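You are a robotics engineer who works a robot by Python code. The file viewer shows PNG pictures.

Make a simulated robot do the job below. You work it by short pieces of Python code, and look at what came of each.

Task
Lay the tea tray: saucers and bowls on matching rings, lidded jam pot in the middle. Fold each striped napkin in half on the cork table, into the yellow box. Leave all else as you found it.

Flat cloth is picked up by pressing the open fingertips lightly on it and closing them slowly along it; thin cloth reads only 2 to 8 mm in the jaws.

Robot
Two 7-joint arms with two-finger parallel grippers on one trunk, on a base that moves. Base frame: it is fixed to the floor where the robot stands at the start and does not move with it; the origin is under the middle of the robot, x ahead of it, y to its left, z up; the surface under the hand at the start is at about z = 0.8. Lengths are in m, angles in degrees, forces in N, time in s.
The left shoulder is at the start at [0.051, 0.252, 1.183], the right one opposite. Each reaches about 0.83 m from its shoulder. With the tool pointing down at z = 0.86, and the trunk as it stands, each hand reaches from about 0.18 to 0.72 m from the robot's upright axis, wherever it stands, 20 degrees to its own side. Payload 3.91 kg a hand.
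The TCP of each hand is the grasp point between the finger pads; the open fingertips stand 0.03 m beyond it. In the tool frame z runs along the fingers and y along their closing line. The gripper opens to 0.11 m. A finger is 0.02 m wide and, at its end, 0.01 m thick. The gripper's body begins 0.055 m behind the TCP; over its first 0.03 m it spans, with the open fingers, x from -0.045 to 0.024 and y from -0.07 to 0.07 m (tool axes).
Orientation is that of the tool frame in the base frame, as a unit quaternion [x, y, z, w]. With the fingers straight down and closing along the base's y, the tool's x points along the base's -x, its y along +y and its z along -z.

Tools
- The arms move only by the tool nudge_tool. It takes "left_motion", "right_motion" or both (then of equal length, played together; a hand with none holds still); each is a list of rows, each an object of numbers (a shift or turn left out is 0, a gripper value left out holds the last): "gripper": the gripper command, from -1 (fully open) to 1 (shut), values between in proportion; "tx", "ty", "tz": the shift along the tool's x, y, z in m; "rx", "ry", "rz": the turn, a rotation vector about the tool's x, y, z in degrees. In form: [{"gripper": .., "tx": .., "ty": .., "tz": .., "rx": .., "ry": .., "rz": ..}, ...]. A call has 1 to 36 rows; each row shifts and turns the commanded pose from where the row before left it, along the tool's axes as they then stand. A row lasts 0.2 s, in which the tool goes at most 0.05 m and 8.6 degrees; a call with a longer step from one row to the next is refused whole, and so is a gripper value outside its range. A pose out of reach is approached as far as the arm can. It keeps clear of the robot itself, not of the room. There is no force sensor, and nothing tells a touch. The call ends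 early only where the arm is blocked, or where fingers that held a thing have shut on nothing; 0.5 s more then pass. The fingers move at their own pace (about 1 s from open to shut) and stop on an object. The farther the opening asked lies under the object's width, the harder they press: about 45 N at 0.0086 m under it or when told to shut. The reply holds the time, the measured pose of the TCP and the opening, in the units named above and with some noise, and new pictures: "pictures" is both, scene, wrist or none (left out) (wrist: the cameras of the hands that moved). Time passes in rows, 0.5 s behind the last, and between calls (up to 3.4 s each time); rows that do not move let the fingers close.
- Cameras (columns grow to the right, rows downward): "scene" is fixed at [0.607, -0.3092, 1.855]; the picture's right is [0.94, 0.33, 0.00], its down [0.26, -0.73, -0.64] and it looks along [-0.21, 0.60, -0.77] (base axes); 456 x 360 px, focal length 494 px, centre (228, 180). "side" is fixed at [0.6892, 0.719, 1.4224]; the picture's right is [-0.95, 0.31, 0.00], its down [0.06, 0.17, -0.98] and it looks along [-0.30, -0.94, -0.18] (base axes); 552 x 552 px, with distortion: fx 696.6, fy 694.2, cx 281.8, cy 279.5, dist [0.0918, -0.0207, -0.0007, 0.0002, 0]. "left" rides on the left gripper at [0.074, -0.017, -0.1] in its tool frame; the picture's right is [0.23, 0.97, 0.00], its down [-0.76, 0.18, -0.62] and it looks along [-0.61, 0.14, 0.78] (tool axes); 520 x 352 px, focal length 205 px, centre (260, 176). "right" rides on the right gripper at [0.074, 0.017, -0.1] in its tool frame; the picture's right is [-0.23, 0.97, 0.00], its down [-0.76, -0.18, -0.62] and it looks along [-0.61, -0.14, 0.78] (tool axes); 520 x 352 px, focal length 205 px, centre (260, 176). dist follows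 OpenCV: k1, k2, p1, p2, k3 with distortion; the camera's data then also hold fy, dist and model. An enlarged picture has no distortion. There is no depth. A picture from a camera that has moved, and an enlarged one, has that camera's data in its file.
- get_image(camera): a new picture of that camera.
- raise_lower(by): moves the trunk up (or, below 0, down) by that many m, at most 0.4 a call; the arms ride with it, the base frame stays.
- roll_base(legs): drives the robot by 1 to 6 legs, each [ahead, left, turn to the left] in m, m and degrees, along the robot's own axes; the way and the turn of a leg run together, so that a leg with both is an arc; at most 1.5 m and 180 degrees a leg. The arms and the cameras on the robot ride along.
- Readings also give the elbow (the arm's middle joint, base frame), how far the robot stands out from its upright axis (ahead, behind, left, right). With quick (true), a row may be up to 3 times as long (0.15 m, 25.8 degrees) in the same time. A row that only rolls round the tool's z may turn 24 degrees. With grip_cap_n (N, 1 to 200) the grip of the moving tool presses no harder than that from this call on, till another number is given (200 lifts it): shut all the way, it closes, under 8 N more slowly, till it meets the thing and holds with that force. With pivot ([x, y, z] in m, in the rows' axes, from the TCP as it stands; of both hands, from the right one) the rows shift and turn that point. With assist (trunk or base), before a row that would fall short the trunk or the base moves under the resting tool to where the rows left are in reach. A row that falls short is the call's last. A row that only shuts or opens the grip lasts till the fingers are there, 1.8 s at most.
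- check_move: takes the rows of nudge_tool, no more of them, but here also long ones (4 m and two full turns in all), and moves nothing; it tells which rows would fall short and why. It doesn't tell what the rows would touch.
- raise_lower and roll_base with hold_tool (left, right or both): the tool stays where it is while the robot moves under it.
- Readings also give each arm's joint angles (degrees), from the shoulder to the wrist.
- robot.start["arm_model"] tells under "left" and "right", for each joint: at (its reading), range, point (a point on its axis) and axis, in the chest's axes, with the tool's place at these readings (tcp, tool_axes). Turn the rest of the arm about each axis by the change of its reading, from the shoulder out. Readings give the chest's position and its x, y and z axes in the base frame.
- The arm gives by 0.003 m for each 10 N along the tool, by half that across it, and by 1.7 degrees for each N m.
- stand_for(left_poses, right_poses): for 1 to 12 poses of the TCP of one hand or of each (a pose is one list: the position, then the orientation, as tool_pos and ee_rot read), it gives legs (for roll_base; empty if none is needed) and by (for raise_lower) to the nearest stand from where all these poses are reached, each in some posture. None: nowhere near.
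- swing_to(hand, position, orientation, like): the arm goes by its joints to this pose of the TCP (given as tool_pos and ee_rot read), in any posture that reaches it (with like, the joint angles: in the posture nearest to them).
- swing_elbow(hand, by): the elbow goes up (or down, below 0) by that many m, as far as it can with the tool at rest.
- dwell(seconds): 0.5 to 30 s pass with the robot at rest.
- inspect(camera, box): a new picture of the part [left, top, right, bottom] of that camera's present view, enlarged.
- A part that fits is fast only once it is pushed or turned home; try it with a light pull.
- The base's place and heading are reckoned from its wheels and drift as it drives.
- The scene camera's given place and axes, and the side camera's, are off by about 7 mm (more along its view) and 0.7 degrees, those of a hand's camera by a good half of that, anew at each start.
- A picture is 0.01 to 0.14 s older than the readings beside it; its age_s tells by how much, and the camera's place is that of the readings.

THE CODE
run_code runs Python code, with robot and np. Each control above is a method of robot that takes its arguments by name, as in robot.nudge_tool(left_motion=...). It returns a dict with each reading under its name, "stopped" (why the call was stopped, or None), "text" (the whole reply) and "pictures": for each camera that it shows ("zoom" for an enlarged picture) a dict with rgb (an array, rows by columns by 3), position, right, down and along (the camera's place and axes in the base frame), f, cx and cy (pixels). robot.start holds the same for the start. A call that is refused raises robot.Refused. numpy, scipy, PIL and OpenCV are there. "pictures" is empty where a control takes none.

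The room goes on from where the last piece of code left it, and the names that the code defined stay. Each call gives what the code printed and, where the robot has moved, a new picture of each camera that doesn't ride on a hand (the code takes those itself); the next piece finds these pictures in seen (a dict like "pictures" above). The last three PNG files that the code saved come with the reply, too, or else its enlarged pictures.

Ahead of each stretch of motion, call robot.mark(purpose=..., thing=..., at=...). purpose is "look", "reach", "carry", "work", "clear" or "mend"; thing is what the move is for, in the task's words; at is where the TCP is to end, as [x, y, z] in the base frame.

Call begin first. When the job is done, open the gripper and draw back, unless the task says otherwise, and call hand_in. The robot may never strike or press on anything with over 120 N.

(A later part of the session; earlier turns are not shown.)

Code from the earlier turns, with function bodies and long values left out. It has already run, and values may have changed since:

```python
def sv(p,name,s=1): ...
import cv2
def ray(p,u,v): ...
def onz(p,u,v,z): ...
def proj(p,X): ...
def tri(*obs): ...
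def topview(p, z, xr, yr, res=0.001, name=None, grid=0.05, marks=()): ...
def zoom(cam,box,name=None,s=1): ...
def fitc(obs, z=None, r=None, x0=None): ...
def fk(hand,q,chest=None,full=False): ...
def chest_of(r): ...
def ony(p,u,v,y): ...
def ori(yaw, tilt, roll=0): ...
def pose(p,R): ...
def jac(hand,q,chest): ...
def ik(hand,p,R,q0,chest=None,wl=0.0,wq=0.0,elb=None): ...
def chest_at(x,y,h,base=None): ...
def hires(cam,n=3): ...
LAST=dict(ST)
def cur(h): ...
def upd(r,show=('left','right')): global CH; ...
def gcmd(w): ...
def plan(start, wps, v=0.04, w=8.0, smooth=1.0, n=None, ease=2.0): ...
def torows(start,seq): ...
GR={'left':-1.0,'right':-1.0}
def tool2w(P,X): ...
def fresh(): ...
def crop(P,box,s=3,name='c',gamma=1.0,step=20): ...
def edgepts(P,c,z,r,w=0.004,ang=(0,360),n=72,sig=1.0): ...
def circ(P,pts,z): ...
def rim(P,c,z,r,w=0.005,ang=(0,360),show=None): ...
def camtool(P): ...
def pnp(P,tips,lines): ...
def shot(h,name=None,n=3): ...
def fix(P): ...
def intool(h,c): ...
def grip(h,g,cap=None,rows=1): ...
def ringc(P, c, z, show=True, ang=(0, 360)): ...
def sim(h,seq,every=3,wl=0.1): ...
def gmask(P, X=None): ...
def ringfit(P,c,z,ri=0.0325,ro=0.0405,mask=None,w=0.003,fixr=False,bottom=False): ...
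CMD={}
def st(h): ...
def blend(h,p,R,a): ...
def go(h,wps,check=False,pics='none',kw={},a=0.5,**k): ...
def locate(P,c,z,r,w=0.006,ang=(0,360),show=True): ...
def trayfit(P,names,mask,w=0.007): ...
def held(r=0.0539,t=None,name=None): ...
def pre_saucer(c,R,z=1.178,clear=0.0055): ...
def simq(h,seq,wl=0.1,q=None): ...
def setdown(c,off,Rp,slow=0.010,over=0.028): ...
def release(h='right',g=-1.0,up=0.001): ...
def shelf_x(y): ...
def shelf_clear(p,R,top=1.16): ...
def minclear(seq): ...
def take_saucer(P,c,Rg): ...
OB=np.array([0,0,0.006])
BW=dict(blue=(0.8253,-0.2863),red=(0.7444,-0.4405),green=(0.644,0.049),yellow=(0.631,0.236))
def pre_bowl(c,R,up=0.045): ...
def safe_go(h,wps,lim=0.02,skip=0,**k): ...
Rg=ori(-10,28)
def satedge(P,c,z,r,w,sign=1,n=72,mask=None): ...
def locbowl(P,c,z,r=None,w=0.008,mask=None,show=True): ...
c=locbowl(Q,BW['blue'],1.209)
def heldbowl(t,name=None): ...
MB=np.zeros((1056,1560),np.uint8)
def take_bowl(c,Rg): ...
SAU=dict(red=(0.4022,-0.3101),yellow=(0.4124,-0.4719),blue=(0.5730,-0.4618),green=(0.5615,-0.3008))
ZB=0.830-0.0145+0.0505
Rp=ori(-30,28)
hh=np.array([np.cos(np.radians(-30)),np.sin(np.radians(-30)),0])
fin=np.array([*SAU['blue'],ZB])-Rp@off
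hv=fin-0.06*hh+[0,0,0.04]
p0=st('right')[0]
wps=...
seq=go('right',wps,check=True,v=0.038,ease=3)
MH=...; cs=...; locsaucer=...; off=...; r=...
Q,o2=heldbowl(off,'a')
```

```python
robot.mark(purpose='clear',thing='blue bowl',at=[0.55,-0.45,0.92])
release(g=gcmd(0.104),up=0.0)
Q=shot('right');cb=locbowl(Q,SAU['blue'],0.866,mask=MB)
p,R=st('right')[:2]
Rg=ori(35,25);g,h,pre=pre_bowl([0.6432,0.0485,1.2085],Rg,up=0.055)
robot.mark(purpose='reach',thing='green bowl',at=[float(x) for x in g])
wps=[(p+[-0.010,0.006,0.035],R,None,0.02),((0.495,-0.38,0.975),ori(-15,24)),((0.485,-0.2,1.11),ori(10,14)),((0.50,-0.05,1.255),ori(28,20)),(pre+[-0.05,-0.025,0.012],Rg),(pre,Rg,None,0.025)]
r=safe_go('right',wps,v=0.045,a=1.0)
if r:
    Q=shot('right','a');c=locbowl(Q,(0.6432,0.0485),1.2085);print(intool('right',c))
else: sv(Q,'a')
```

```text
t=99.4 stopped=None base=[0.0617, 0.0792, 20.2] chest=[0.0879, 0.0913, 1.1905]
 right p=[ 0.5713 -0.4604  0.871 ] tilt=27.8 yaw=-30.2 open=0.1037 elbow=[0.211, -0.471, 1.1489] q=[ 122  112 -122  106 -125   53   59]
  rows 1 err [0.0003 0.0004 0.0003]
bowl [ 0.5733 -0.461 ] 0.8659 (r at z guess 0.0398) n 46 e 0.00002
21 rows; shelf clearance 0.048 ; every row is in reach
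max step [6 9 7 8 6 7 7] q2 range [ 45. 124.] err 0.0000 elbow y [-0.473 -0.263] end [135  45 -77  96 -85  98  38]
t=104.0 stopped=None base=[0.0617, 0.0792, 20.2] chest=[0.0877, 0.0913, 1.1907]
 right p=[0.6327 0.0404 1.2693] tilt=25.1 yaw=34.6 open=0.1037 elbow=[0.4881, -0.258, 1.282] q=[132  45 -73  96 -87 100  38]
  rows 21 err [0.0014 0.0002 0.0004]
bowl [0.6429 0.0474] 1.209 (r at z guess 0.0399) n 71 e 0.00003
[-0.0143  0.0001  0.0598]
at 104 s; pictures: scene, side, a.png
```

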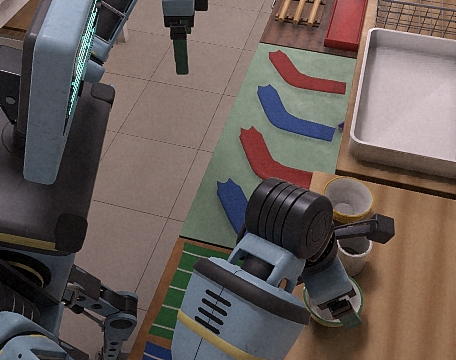

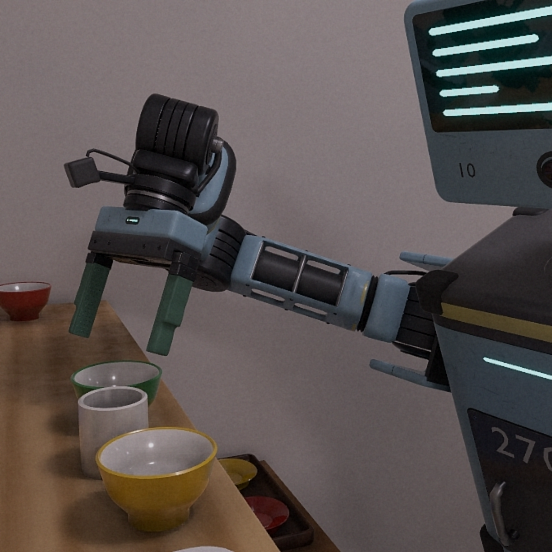

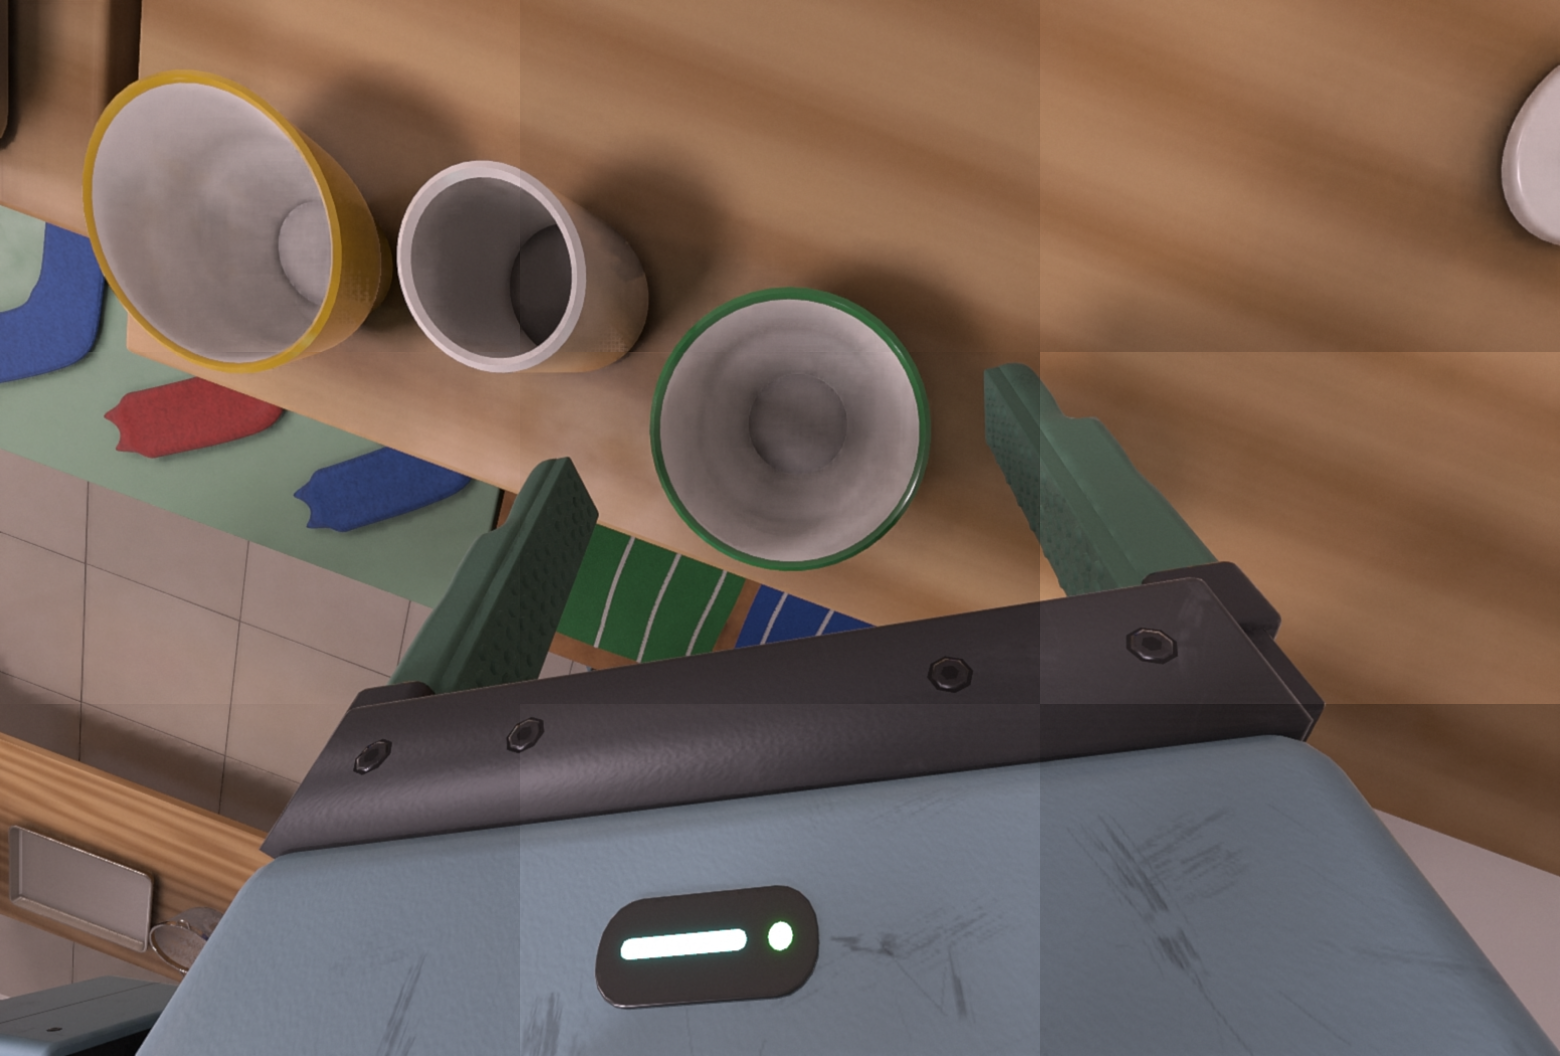

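```python
cy=locbowl(Q,BW['yellow'],1.2085);BW['yellow']=tuple(cy[:2])
potpts=[(397,250),(415,190),(485,160),(555,195),(586,275),(565,345),(505,373),(430,335)]
print('pot',fitc([(Q,1,potpts)],z=1.2205));print(fitc([(Q,1,potpts)],r=0.028,x0=1.22))
Q,off=take_bowl(c,Rg)
Rp=ori(30,25);hh=np.array([np.cos(np.radians(20)),np.sin(np.radians(20)),0])
fin=np.array([*SAU['green'],0.866])-Rp@off;hv=fin-0.06*hh+[0,0,0.04];print(fin,hv)
p0=st('right')[0]
if abs(LAST['right_opening']-0.084)<0.003 and np.linalg.norm(off-OB)<0.003:
    robot.mark(purpose='carry',thing='green bowl',at=[float(x) for x in fin])
    wps=[(p0+[-0.003,-0.004,0.018],Rg,None,0.012),((0.56,-0.10,1.238),ori(32,25)),((0.50,-0.22,1.20),ori(30,25)),((0.49,-0.315,1.04),ori(30,25)),(hv,Rp)]
    r=safe_go('right',wps,lim=0.015,v=0.038,ease=3)
    if r:
        Q,off=heldbowl(off,'a');cs=locsaucer(Q,SAU['green'],MH)
```

```text
bowl [0.6309 0.2364] 1.208 (r at z guess 0.0397) n 72 e 0.00009
pot (array([0.6543, 0.1418, 1.2205, 0.0278]), 0.00042)
(array([0.6542, 0.1423, 1.2196, 0.028 ]), 0.00042)
t=105.6 stopped=None base=[0.0617, 0.0792, 20.2] chest=[0.0877, 0.0913, 1.1907]
 right p=[0.6406 0.0459 1.2143] tilt=25.2 yaw=35.0 open=0.1037 elbow=[0.4921, -0.267, 1.2538] q=[127  47 -74 101 -91  95  39]
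  rows 6 err [-0.0002 -0.     -0.0002]
t=107.0 stopped=None base=[0.0617, 0.0792, 20.2] chest=[0.0878, 0.0913, 1.1907]
 right p=[0.6407 0.0459 1.2142] tilt=25.2 yaw=35.0 open=0.0838 elbow=[0.4921, -0.267, 1.2538] q=[127  47 -74 101 -91  95  39]
bowl [0.6431 0.0479] 1.209 (r at z guess 0.0399) n 52 e 0.00003
held in tool [ 0.0006 -0.0002  0.006 ]
[ 0.5589 -0.3026  0.8712] [ 0.5025 -0.3231  0.9112]
21 rows; shelf clearance 0.02 ; every row is in reach
max step [4 7 6 5 4 7 6] q2 range [ 47. 125.] err 0.0000 elbow y [-0.473 -0.268] end [ 105  120 -106  126  -99   45   -3]
t=109.1 stopped=stopped in row 8 (right hand): the held thing left the tool; the commanded pose is now the measured one base=[0.0617, 0.0793, 20.2] chest=[0.0882, 0.0919, 1.1904]
 right p=[ 0.5552 -0.1109  1.2332] tilt=25.1 yaw=32.1 open=0.0617 elbow=[0.4009, -0.395, 1.2329] q=[131  74 -67 121 -78 102  37]
  rows 21 err [0.0527 0.2122 0.322 ]
bowl [ 0.5551 -0.1086] 1.2299 (r at z guess 0.0404) n 28 e 0.00019
held in tool [-0.0004 -0.002   0.0035]
Traceback (most recent call last):
  File "code56", line 14, in <module>
    Q,off=heldbowl(off,'a');cs=locsaucer(Q,SAU['green'],MH)
                               ~~~~~~~~~^^^^^^^^^^^^^^^^^^^
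  File "code53", line 11, in locsaucer
    pts=np.array([u for u in edgepts(P,c,z,rr,ww) if not mask[int(u[1]),int(u[0])]]);q,ok,e=circ(P,pts,z);c,rr=q[:2],q[2]
                                                                                            ~~~~^^^^^^^^^
  File "code13", line 25, in circ
    X=np.array([onz(P,u,v,z) for u,v in pts])[:,:2]
      ~~~~~~~~~~~~~~~~~~~~~~~~~~~~~~~~~~~~~~~^^^^^^
IndexError: too many indices for array: array is 1-dimensional, but 2 were indexed
at 110 s; pictures: scene, side, a.png
```

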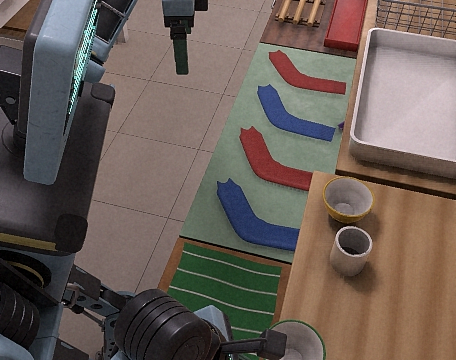

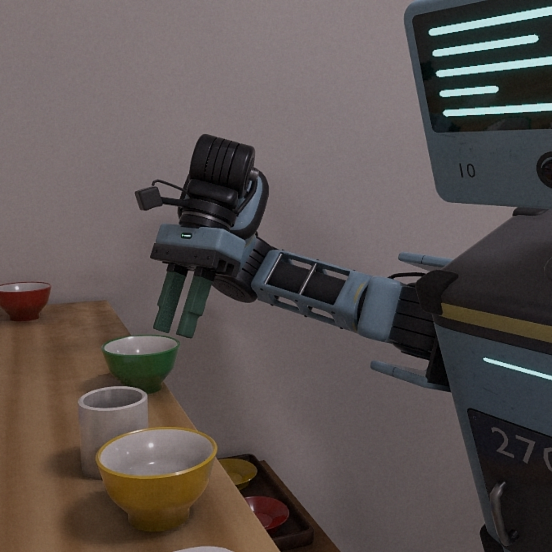

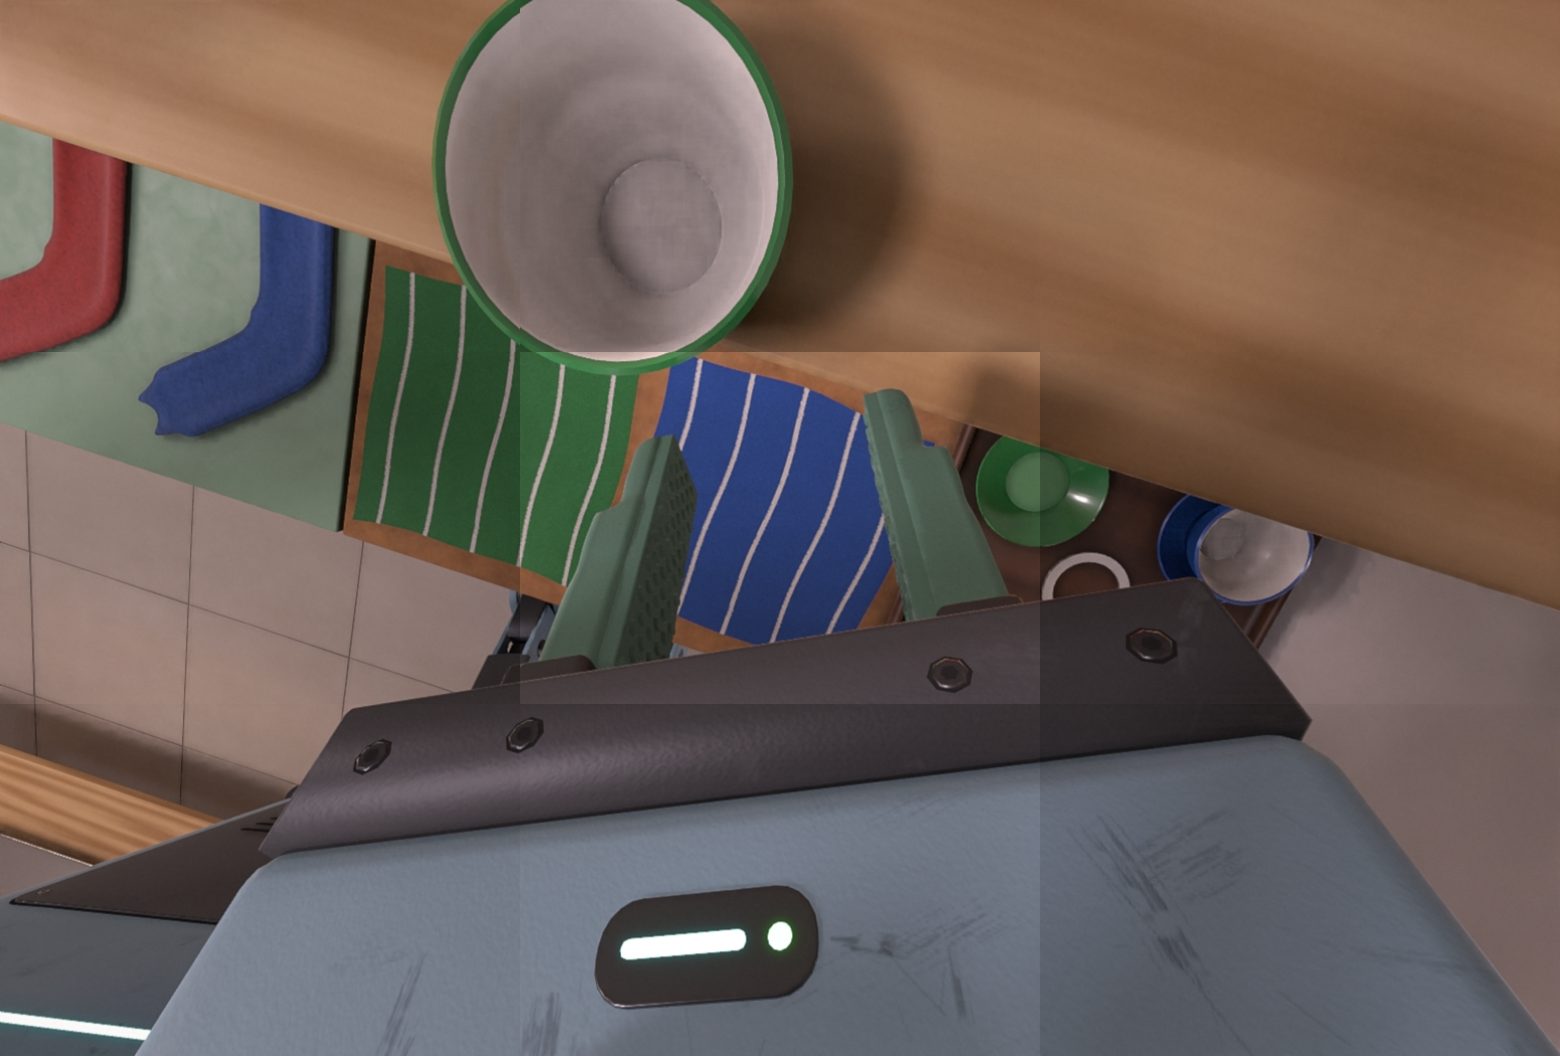

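```python
seq=plan((p0,Rg,1.0),wps,v=0.038,ease=3)
print([repr(x['gripper']) for x in torows((p0,Rg),seq)])
print(LAST['text'][:300])
c=locbowl(Q,(0.607,-0.02),1.2085,w=0.015)
print('edge',onz(Q,0,121,1.158),onz(Q,440,258,1.158),onz(Q,720,350,1.158),onz(Q,1000,432,1.158))
zoom('side',[90,310,200,420],'b',2)
```

```text
['0.9999999999999998', '0.9999999999999998', '0.9999999999999998', '0.9999999999999998', '0.9999999999999998', '0.9999999999999998', '0.9999999999999998', '0.9999999999999998', '0.9999999999999998', '0.9999999999999998', '0.9999999999999998', '0.9999999999999998', '0.9999999999999998', '0.9999999999999998', '0.9999999999999998', '0.9999999999999998', '0.9999999999999998', '0.9999999999999998', '0.9999999999999998', '0.9999999999999998', '1.0']
time: 109.1
left_tool_pos: [0.2883, 0.3661, 1.3563]
left_ee_rot: [-0.18, 0.984, -0.001, 0.002]
left_opening: 0.1099
left_joint angles: [162.9, 40.0, -85.9, 101.2, -40.8, 114.5, -105.3]
left_elbow: [0.1131, 0.5731, 1.397]
right_tool_pos: [0.5552, -0.1109, 1.2332]
right_ee_rot: [0.938, 0.27, 0.209, -0
bowl [ 0.6044 -0.0236] 1.1994 (r at z guess 0.0376) n 33 e 0.00027
edge [0.5688 0.1742 1.158 ] [0.5781 0.0216 1.158 ] [ 0.5824 -0.0739  1.158 ] [ 0.5896 -0.1668  1.158 ]
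at 111 s; pictures: b.png
```

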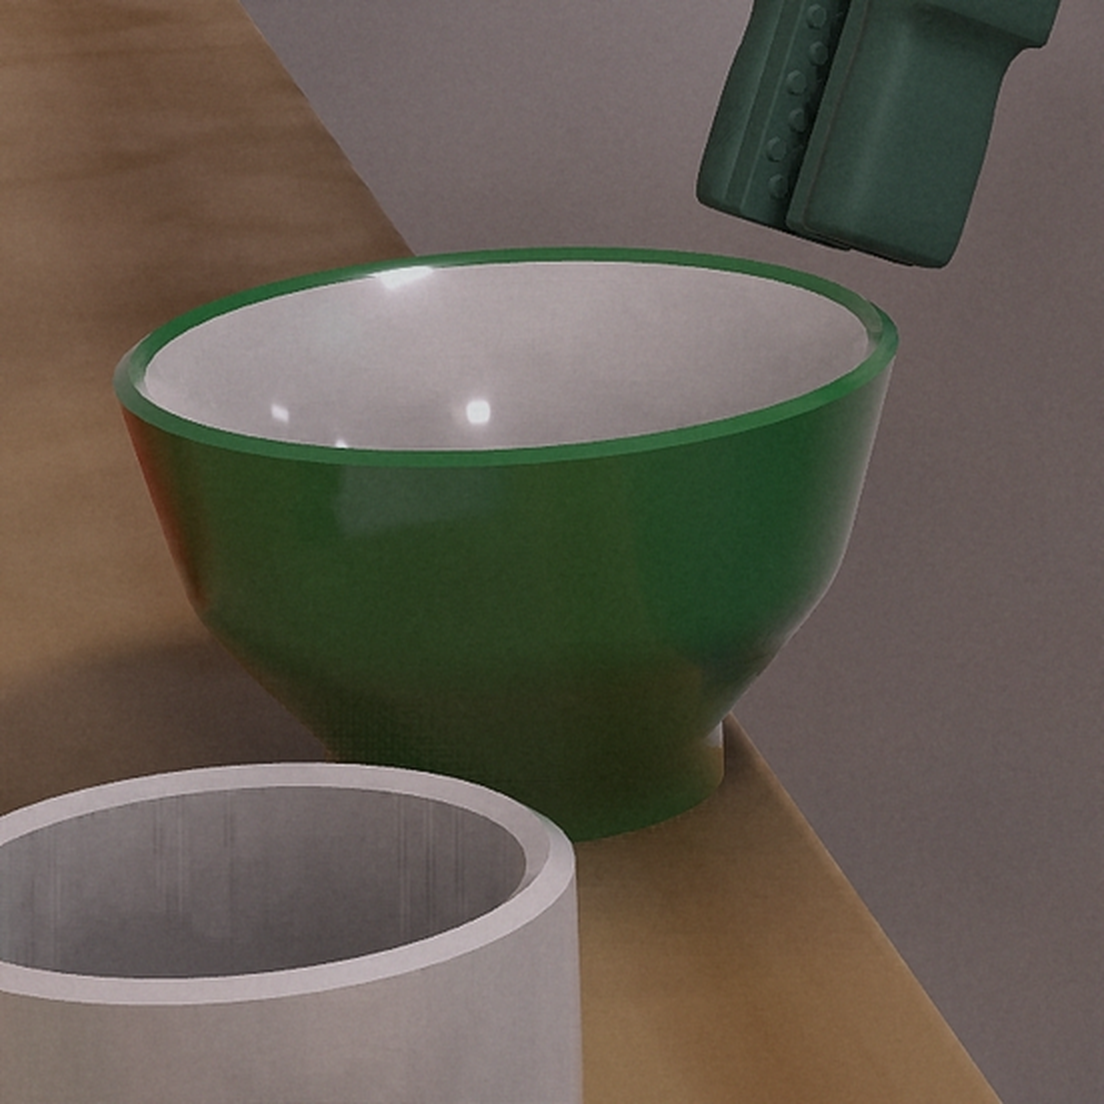

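```python
def gv(p,R,w,**k): return sorted(set(repr(x['gripper']) for x in torows((np.array(p),R),plan((np.array(p),R,1.0),w,**k))))
a=np.array
print('red ok   ',gv([0.6816,-0.1159,1.1942],ori(0,35),[(a([0.6766,-0.1159,1.2292]),ori(0,35),None,0.02),((0.50,-0.26,1.225),ori(14,35)),((0.445,-0.335,1.05),ori(28,35)),((0.3996,-0.3271,0.8887),ori(35,35))],v=0.036))
print('yellow BAD',gv([0.6728,-0.2922,1.1985],ori(0,28),[(a([0.6679,-0.2927,1.2333]),ori(0,28),None,0.02),((0.505,-0.36,1.228),ori(-10,28)),((0.45,-0.43,1.05),ori(-22,28)),((0.4042,-0.4681,0.8874),ori(-30,28))],v=0.036))
print('yellow ok',gv([0.6242,-0.3116,1.2056],ori(-8,22),[((0.51,-0.36,1.215),ori(-13,22)),((0.455,-0.43,1.05),ori(-22,22)),((0.4073,-0.4685,0.8884),ori(-28,22))],v=0.032,ease=3))
print('blue ok  ',gv([0.779,0.0616,1.2025],ori(30,25),[((0.745,0.0,1.262),ori(28,25)),((0.65,-0.13,1.3),ori(18,25)),((0.51,-0.32,1.275),ori(-2,25),None,0.028),((0.495,-0.39,1.03),ori(-22,25)),((0.494,-0.415,0.8905),ori(-30,25))],v=0.032,ease=3))
print('green ok ',gv([0.767,0.2089,1.2074],ori(25,25),[((0.765,0.13,1.245),ori(24,25)),((0.735,0.0,1.262),ori(22,25)),((0.62,-0.15,1.245),ori(22,25)),((0.505,-0.27,1.22),ori(24,25)),((0.49,-0.325,1.03),ori(28,25)),((0.4904,-0.3306,0.8967),ori(30,25))],v=0.034,ease=3))
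print('bbowl ok ',gv([0.8214,-0.2866,1.2134],ori(-10,28),[((0.8174,-0.2866,1.2294),ori(-10,28),None,0.012),((0.68,-0.27,1.232),ori(-10,28))],v=0.036))
print('bbowl ok2',gv([0.68,-0.27,1.2322],ori(-10,28),[((0.51,-0.28,1.235),ori(-10,28)),((0.50,-0.375,1.04),ori(-22,28)),((0.5187,-0.4306,0.9109),ori(-30,28))],v=0.038,ease=3))
_torows=torows
def torows(start,seq):
    rows=_torows(start,seq);last=round(float(start[2]),4) if len(start)>2 else None
    for r_ in rows:
        g=round(r_['gripper'],4)
        if g==last: del r_['gripper']
        else: r_['gripper']=g;last=g
    return rows
def go(h,wps,check=False,pics='none',kw={},a=0.5,**k):
    s=st(h);seq=plan(s,wps,**k);rows=torows(s,seq)
    if check:
        print(len(rows),'rows:',robot.check_move(**{h+'_motion':rows[:36]})['text']);return seq
    for i in range(0,len(rows),36):
        r=robot.nudge_tool(**{h+'_motion':rows[i:i+36]},pictures=pics,**kw)
        GR[h]=round(seq[min(i+35,len(rows)-1)][2],4)
        upd(r,(h,))
        if r['stopped']:break
    print('  rows',len(rows),'err',cur(h)[0]-seq[-1][0])
    blend(h,seq[-1][0],seq[-1][1],1.0 if r['stopped'] else a)
    return r
Q=shot('right','a');c=locbowl(Q,(0.606,-0.022),1.2085,w=0.006)
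print(fitc([(Q,1,[(432,165),(450,65),(490,0),(735,0),(775,80),(793,175),(770,290),(700,355),(620,375),(520,345),(455,265)])],z=1.209))
```

```text
red ok    ['1.0']
yellow BAD ['1.0']
yellow ok ['1.0']
blue ok   ['0.9999999999999998', '1.0']
green ok  ['0.9999999999999998', '1.0']
bbowl ok  ['1.0']
bbowl ok2 ['0.9999999999999998', '1.0']
bowl [ 0.6009 -0.0275] 1.218 (r at z guess 0.0425) n 26 e 0.00013
(array([ 0.6105, -0.0474,  1.209 ,  0.0435]), 0.00074)
at 111 s; pictures: a.png
```

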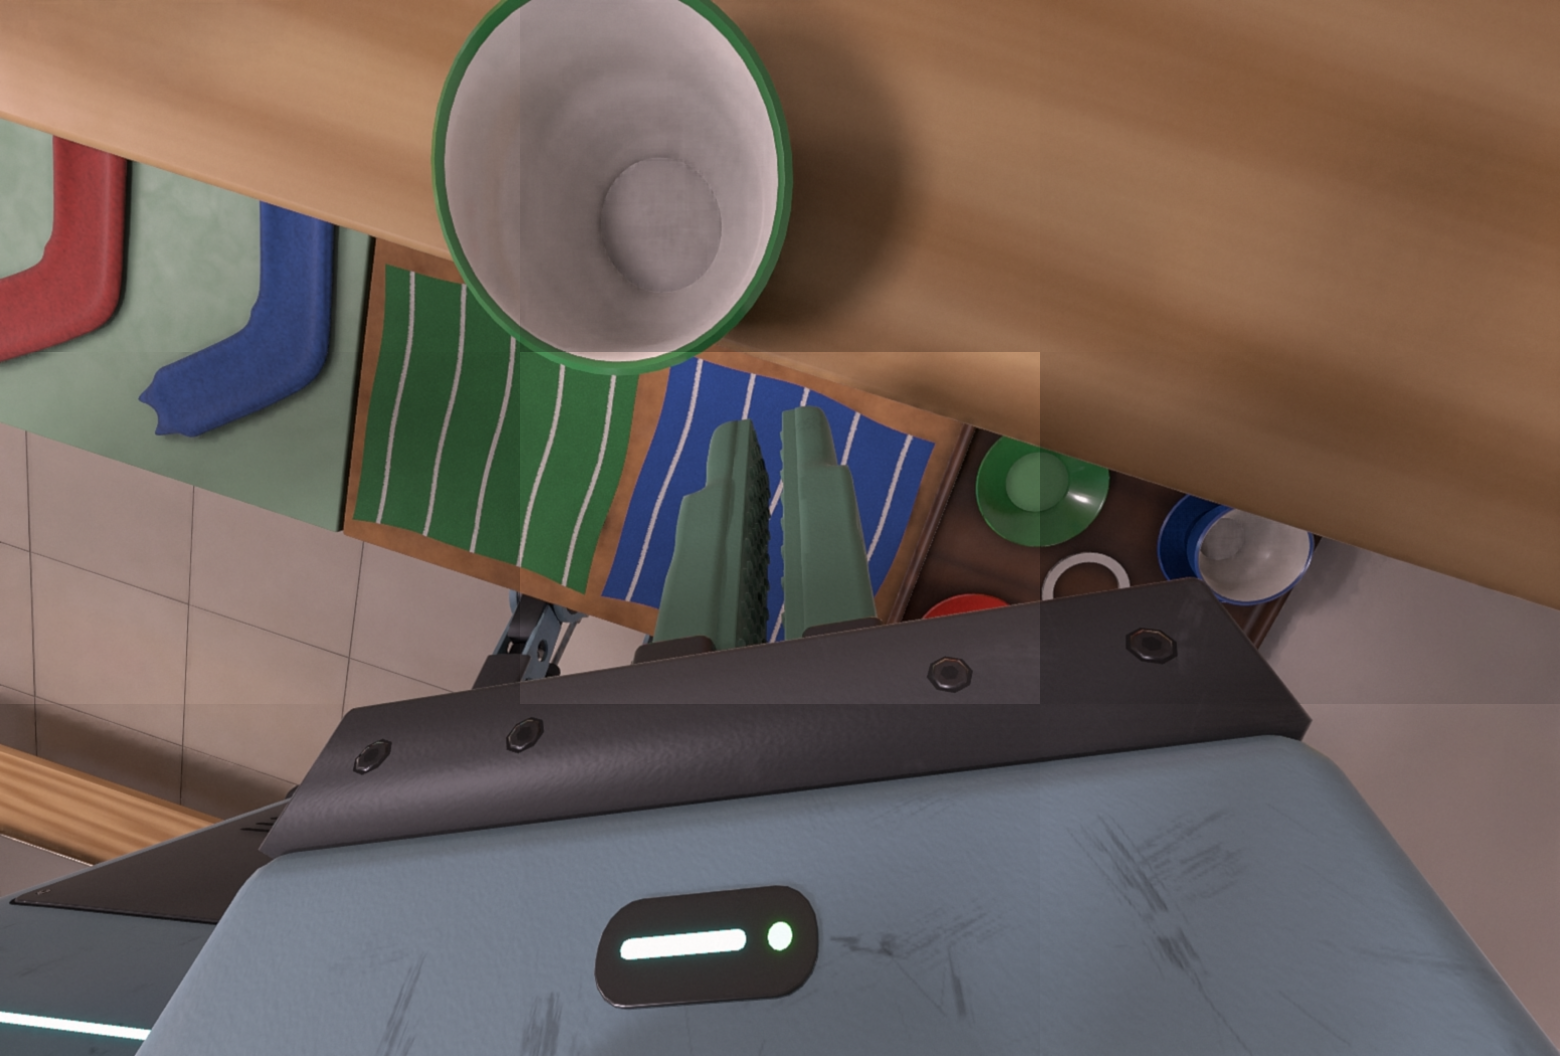

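```python
c=locbowl(Q,(0.6105,-0.0474),1.2085,w=0.004)
CMD['right']=cur('right');Rg=ori(30,25);g,h,pre=pre_bowl([c[0],c[1],1.209],Rg,up=0.042)
robot.mark(purpose='mend',thing='green bowl',at=[float(x) for x in g])
p=cur('right')[0]
r=go('right',[(p+[0.004,0.006,0.026],Rg,gcmd(0.08),0.008),(pre,Rg,gcmd(0.104),0.018),(g,Rg,None,0.014)])
Q,o=heldbowl(OB,'a')
```

```text
bowl [ 0.6098 -0.0467] 1.208 (r at z guess 0.0397) n 60 e 0.00004
t=114.6 stopped=None base=[0.0617, 0.0792, 20.2] chest=[0.0878, 0.0914, 1.1904]
 right p=[ 0.6069 -0.0488  1.2146] tilt=25.0 yaw=30.3 open=0.1034 elbow=[0.45, -0.3449, 1.237] q=[126  62 -69 113 -87  99  41]
  rows 13 err [-0.0007 -0.0008  0.0002]
bowl [ 0.6092 -0.048 ] 1.2083 (r at z guess 0.0395) n 53 e 0.00003
held in tool [-0.0005  0.0005  0.0067]
at 115 s; pictures: scene, side, a.png
```

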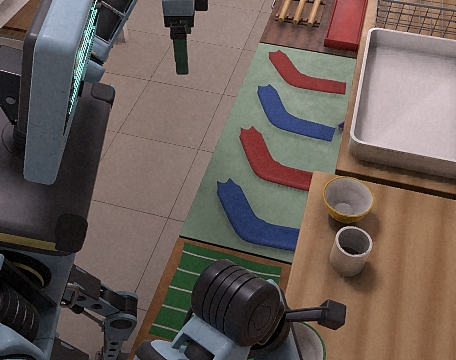

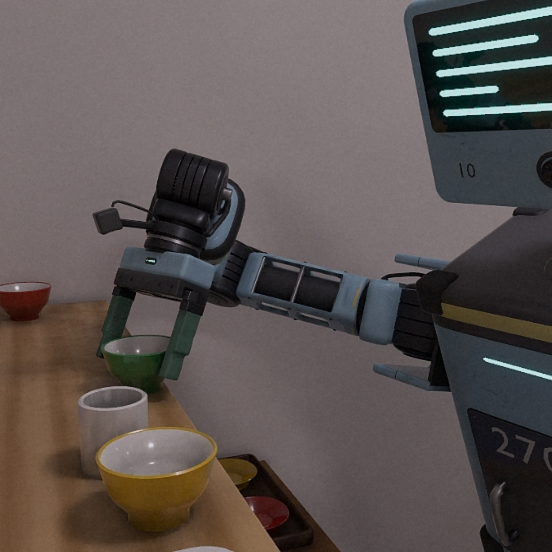

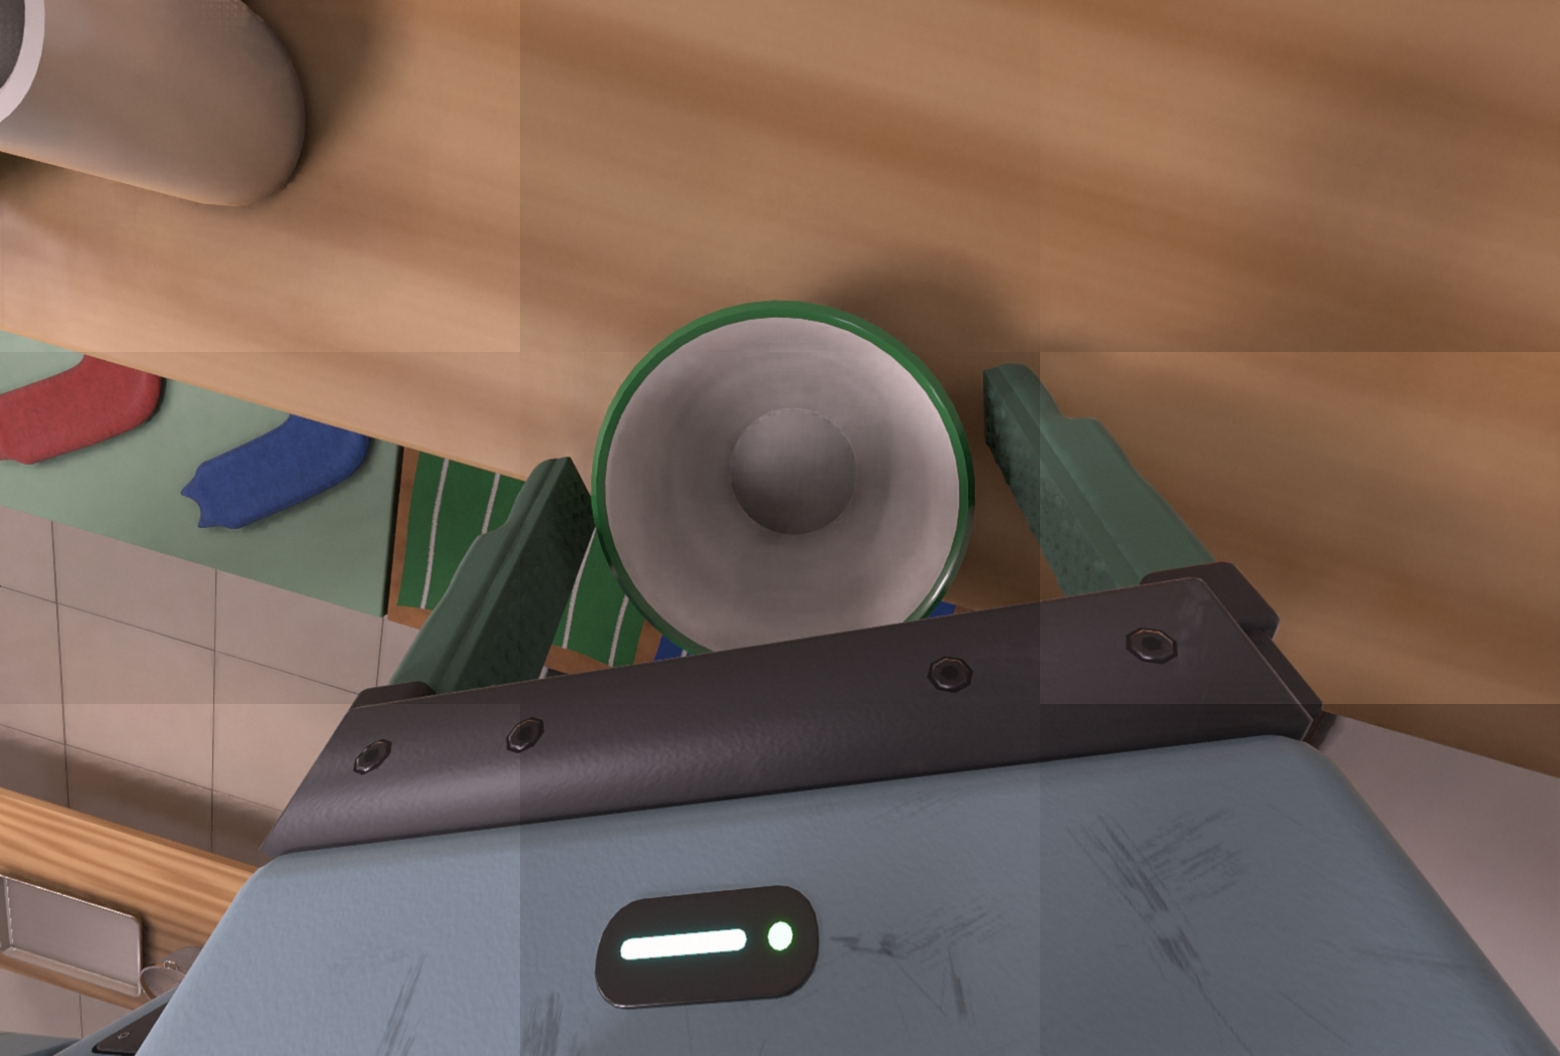

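```python
grip('right',1.0,cap=35);Q,off=heldbowl(o)
Rp=ori(30,25);fin=np.array([*SAU['green'],0.866])-Rp@off;hv=fin-0.06*hh+[0,0,0.04]
robot.mark(purpose='carry',thing='green bowl',at=[float(x) for x in fin])
p0=st('right')[0]
r=go('right',[(p0+[0.003,-0.004,0.011],Rg,None,0.008),((0.632,-0.215,1.226),Rg)],v=0.03)
Q,o2=heldbowl(off,'a')
if not r['stopped'] and np.linalg.norm(o2-off)<0.001:
    r=safe_go('right',[((0.505,-0.27,1.228),Rp),((0.49,-0.32,1.04),Rp),(hv,Rp)],v=0.036,ease=3)
    if r and not r['stopped']:
        Q,off=heldbowl(off,'a');cs=locsaucer(Q,SAU['green'],MH)
```

```text
t=115.7 stopped=None base=[0.0617, 0.0792, 20.2] chest=[0.0879, 0.0914, 1.1904]
 right p=[ 0.6069 -0.0488  1.2145] tilt=25.0 yaw=30.4 open=0.0833 elbow=[0.45, -0.3449, 1.237] q=[126  62 -69 113 -87  99  41]
bowl [ 0.6089 -0.0474] 1.2085 (r at z guess 0.0399) n 52 e 0.00002
held in tool [-0.0003 -0.0002  0.0064]
t=117.8 stopped=None base=[0.0617, 0.0792, 20.2] chest=[0.0881, 0.0914, 1.1901]
 right p=[ 0.6315 -0.2153  1.2255] tilt=24.8 yaw=29.8 open=0.0833 elbow=[0.375, -0.4172, 1.2139] q=[126  81 -66 104 -85 102  15]
  rows 9 err [-0.0005 -0.0003 -0.0005]
bowl [ 0.6334 -0.2139] 1.2196 (r at z guess 0.0398) n 52 e 0.00002
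held in tool [-0.0003 -0.0002  0.0063]
16 rows; shelf clearance 0.031 ; every row is in reach
max step [3 6 6 5 4 7 4] q2 range [ 81. 125.] err 0.0000 elbow y [-0.473 -0.418] end [ 101  119 -104  126  -99   44   -2]
t=121.3 stopped=None base=[0.0617, 0.0792, 20.2] chest=[0.0883, 0.0914, 1.1899]
 right p=[ 0.5037 -0.322   0.9115] tilt=25.1 yaw=30.1 open=0.0833 elbow=[0.1471, -0.4661, 1.131] q=[ 126  124 -116  126 -102   58   -6]
  rows 16 err [ 0.0006  0.0007 -0.0005]
bowl [ 0.5056 -0.3205] 0.9056 (r at z guess 0.0398) n 53 e 0.00003
held in tool [-0.0003 -0.0003  0.0064]
saucer [ 0.561  -0.3011] 0.8287 n 46 e 0.00005
at 121 s; pictures: scene, side, a.png
```

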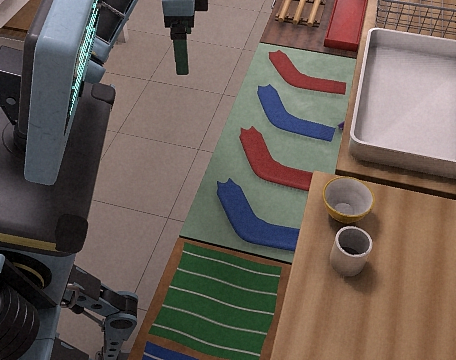

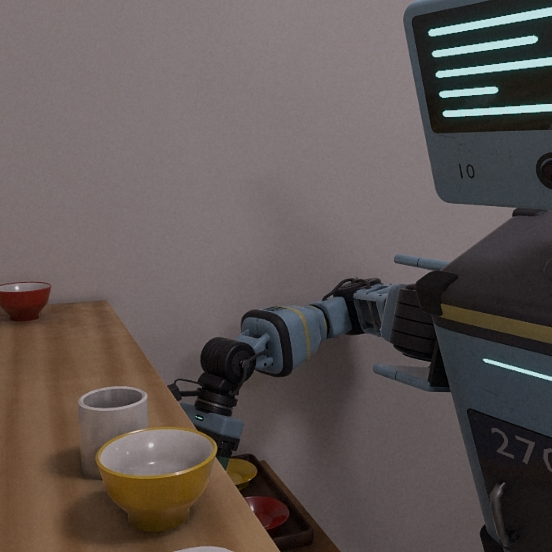

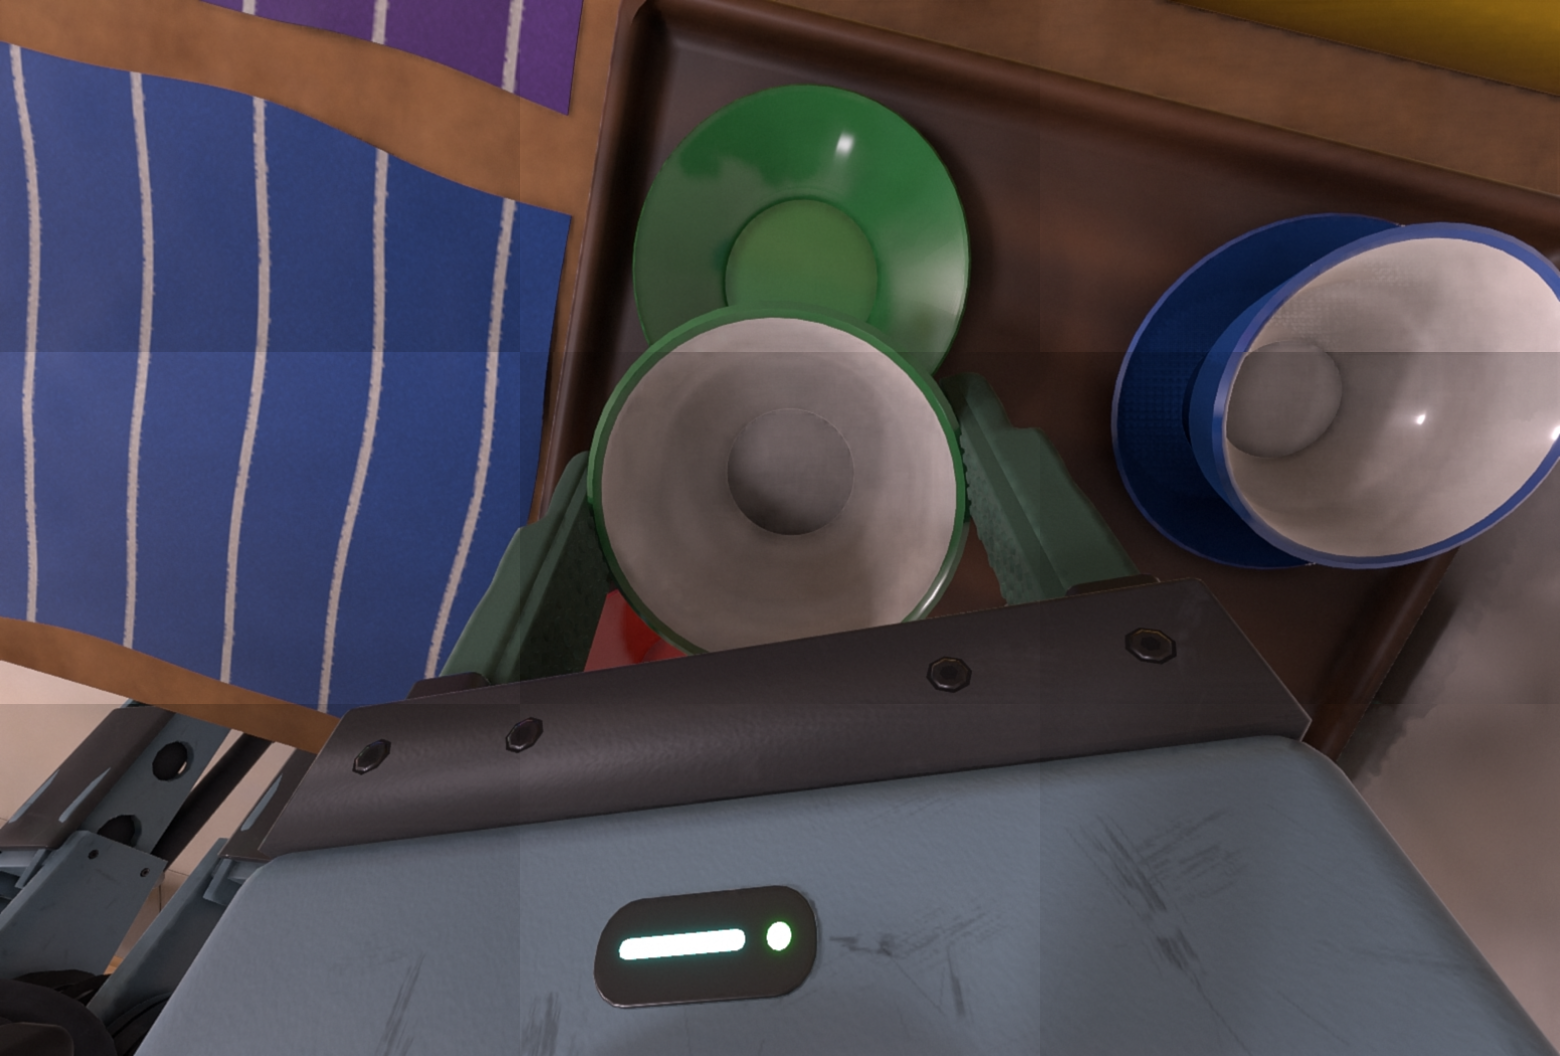

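```python
def put_bowl(cs,off,Rp,name):
    g=setdown([cs[0],cs[1],0.8655],off,Rp,over=0.026)
    e=cur('right')[0][2]-g[2]
    if e>0.0025: print('HIGH',e);return False
    robot.mark(purpose='clear',thing=name,at=[float(x) for x in g+[0,0,0.05]])
    release(g=gcmd(0.104),up=0.0)
    Q=shot('right','b');locbowl(Q,cs[:2],0.866,mask=MB);return True
if put_bowl(cs,off,Rp,'green bowl'):
    p,R=st('right')[:2]
    Rg=ori(55,25);g,h,pre=pre_bowl([*BW['yellow'],1.2085],Rg,up=0.06)
    robot.mark(purpose='reach',thing='yellow bowl',at=[float(x) for x in g])
    wps=[(p+[-0.010,-0.006,0.038],R,None,0.02),((0.485,-0.23,0.99),ori(30,20)),((0.475,-0.05,1.15),ori(38,16)),((0.50,0.12,1.275),ori(48,21)),(pre+[-0.05,-0.02,0.012],Rg),(pre,Rg,None,0.025)]
    r=safe_go('right',wps,v=0.045,a=1.0)
    if r:
        Q=shot('right','a');c=locbowl(Q,BW['yellow'],1.2085);print(intool('right',c))
```

```text
t=123.4 stopped=None base=[0.0617, 0.0792, 20.2] chest=[0.0881, 0.0913, 1.1905]
 right p=[ 0.5594 -0.3028  0.8717] tilt=25.1 yaw=30.1 open=0.0833 elbow=[0.2281, -0.4689, 1.146] q=[ 125  109 -125  117 -106   47    2]
  rows 8 err [ 0.0003 -0.0002  0.0003]
t=123.9 stopped=None base=[0.0617, 0.0792, 20.2] chest=[0.0881, 0.0913, 1.1905]
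 right p=[ 0.5595 -0.3027  0.8716] tilt=25.1 yaw=30.1 open=0.1042 elbow=[0.2279, -0.469, 1.1471] q=[ 125  109 -125  117 -106   47    2]
  rows 1 err [ 0.0004 -0.0001  0.0002]
bowl [ 0.5619 -0.3   ] 0.8712 (r at z guess 0.0414) n 32 e 0.00014
22 rows; shelf clearance 0.033 ; right hand would fall short: row 8, 9 (row 8: joint 4 at its end (1 is at the shoulder); short by 0.045 m and 2.0 degrees; another posture of the arm reaches the last pose; with assist the robot looks for a place from which the rows are in reach)
max step [4 9 6 9 5 7 7] q2 range [ 19. 114.] err 0.0035 elbow y [-0.473 -0.112] end [137  19 -82  72 -81  89  22]
NOT MOVED
[[ 125  109 -125  117 -106   47    2]
 [ 116  112 -112  121 -102   51    1]
 [ 113  113  -94  142  -99   69   20]
 [ 118   91  -76  144  -85   88   39]
 [ 129   64  -72  135  -74   98   54]
 [ 137   43  -74  116  -73   98   52]
 [ 139   27  -78   92  -78   93   37]
 [ 137   19  -81   73  -81   89   23]]
at 124 s; pictures: scene, side, b.png
```

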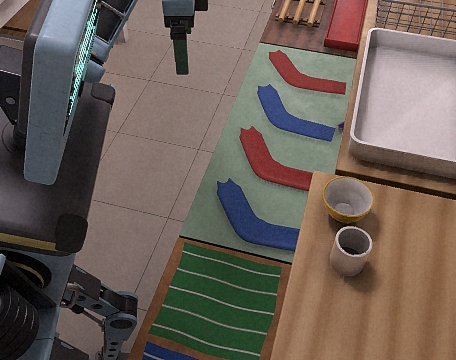

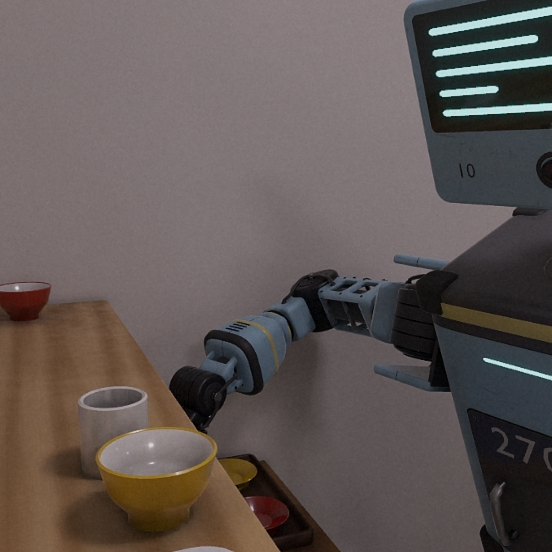

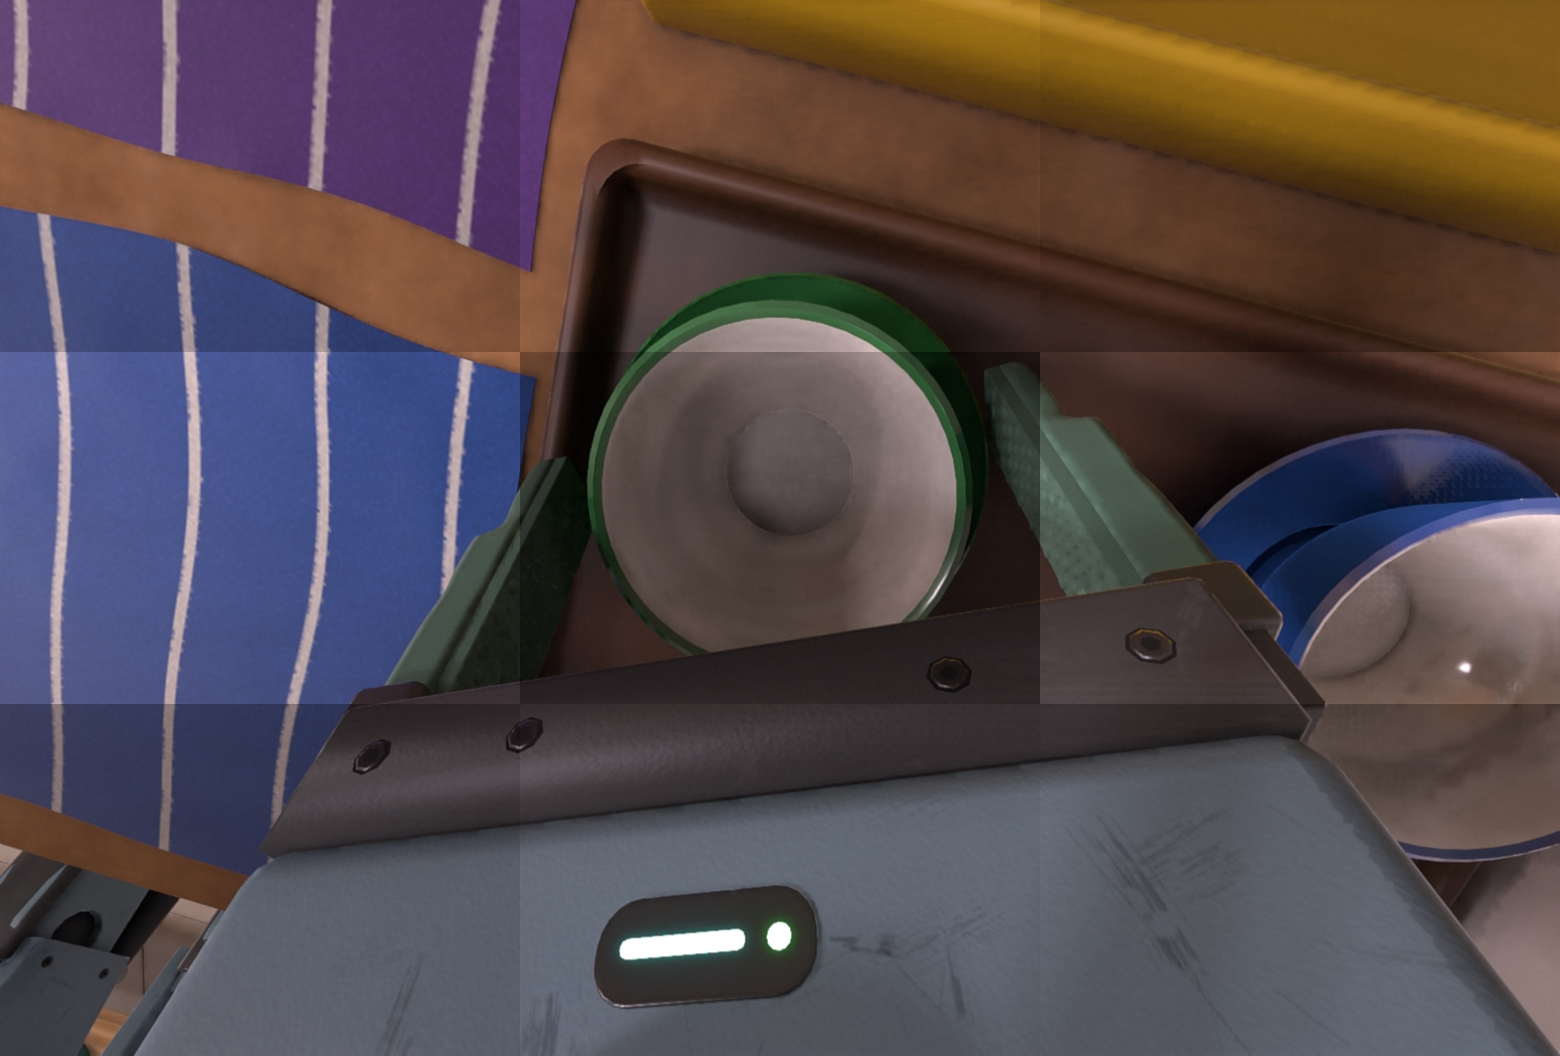

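```python
wps=[(p+[-0.010,-0.006,0.038],R,None,0.02),((0.49,-0.28,0.99),ori(28,20)),((0.483,-0.18,1.12),ori(30,13)),((0.485,-0.02,1.25),ori(40,19)),(pre+[-0.07,-0.05,0.015],ori(52,24)),(pre,Rg,None,0.025)]
r=safe_go('right',wps,v=0.045,a=1.0)
if r:
    Q=shot('right','a');c=locbowl(Q,BW['yellow'],1.2085);print(intool('right',c))
```

```text
23 rows; shelf clearance 0.033 ; every row is in reach
max step [5 9 8 8 6 8 7] q2 range [ 19. 118.] err 0.0000 elbow y [-0.473 -0.112] end [136  19 -81  72 -82  89  22]
t=128.9 stopped=None base=[0.0617, 0.0792, 20.2] chest=[0.088, 0.0912, 1.1904]
 right p=[0.6219 0.2248 1.2739] tilt=25.0 yaw=55.0 open=0.1042 elbow=[0.4961, -0.11, 1.3178] q=[136  18 -80  72 -83  90  22]
  rows 23 err [-0.0006  0.0003 -0.    ]
bowl [0.6314 0.2363] 1.209 (r at z guess 0.0399) n 72 e 0.00004
[-0.014   0.0009  0.0651]
at 129 s; pictures: scene, side, a.png
```

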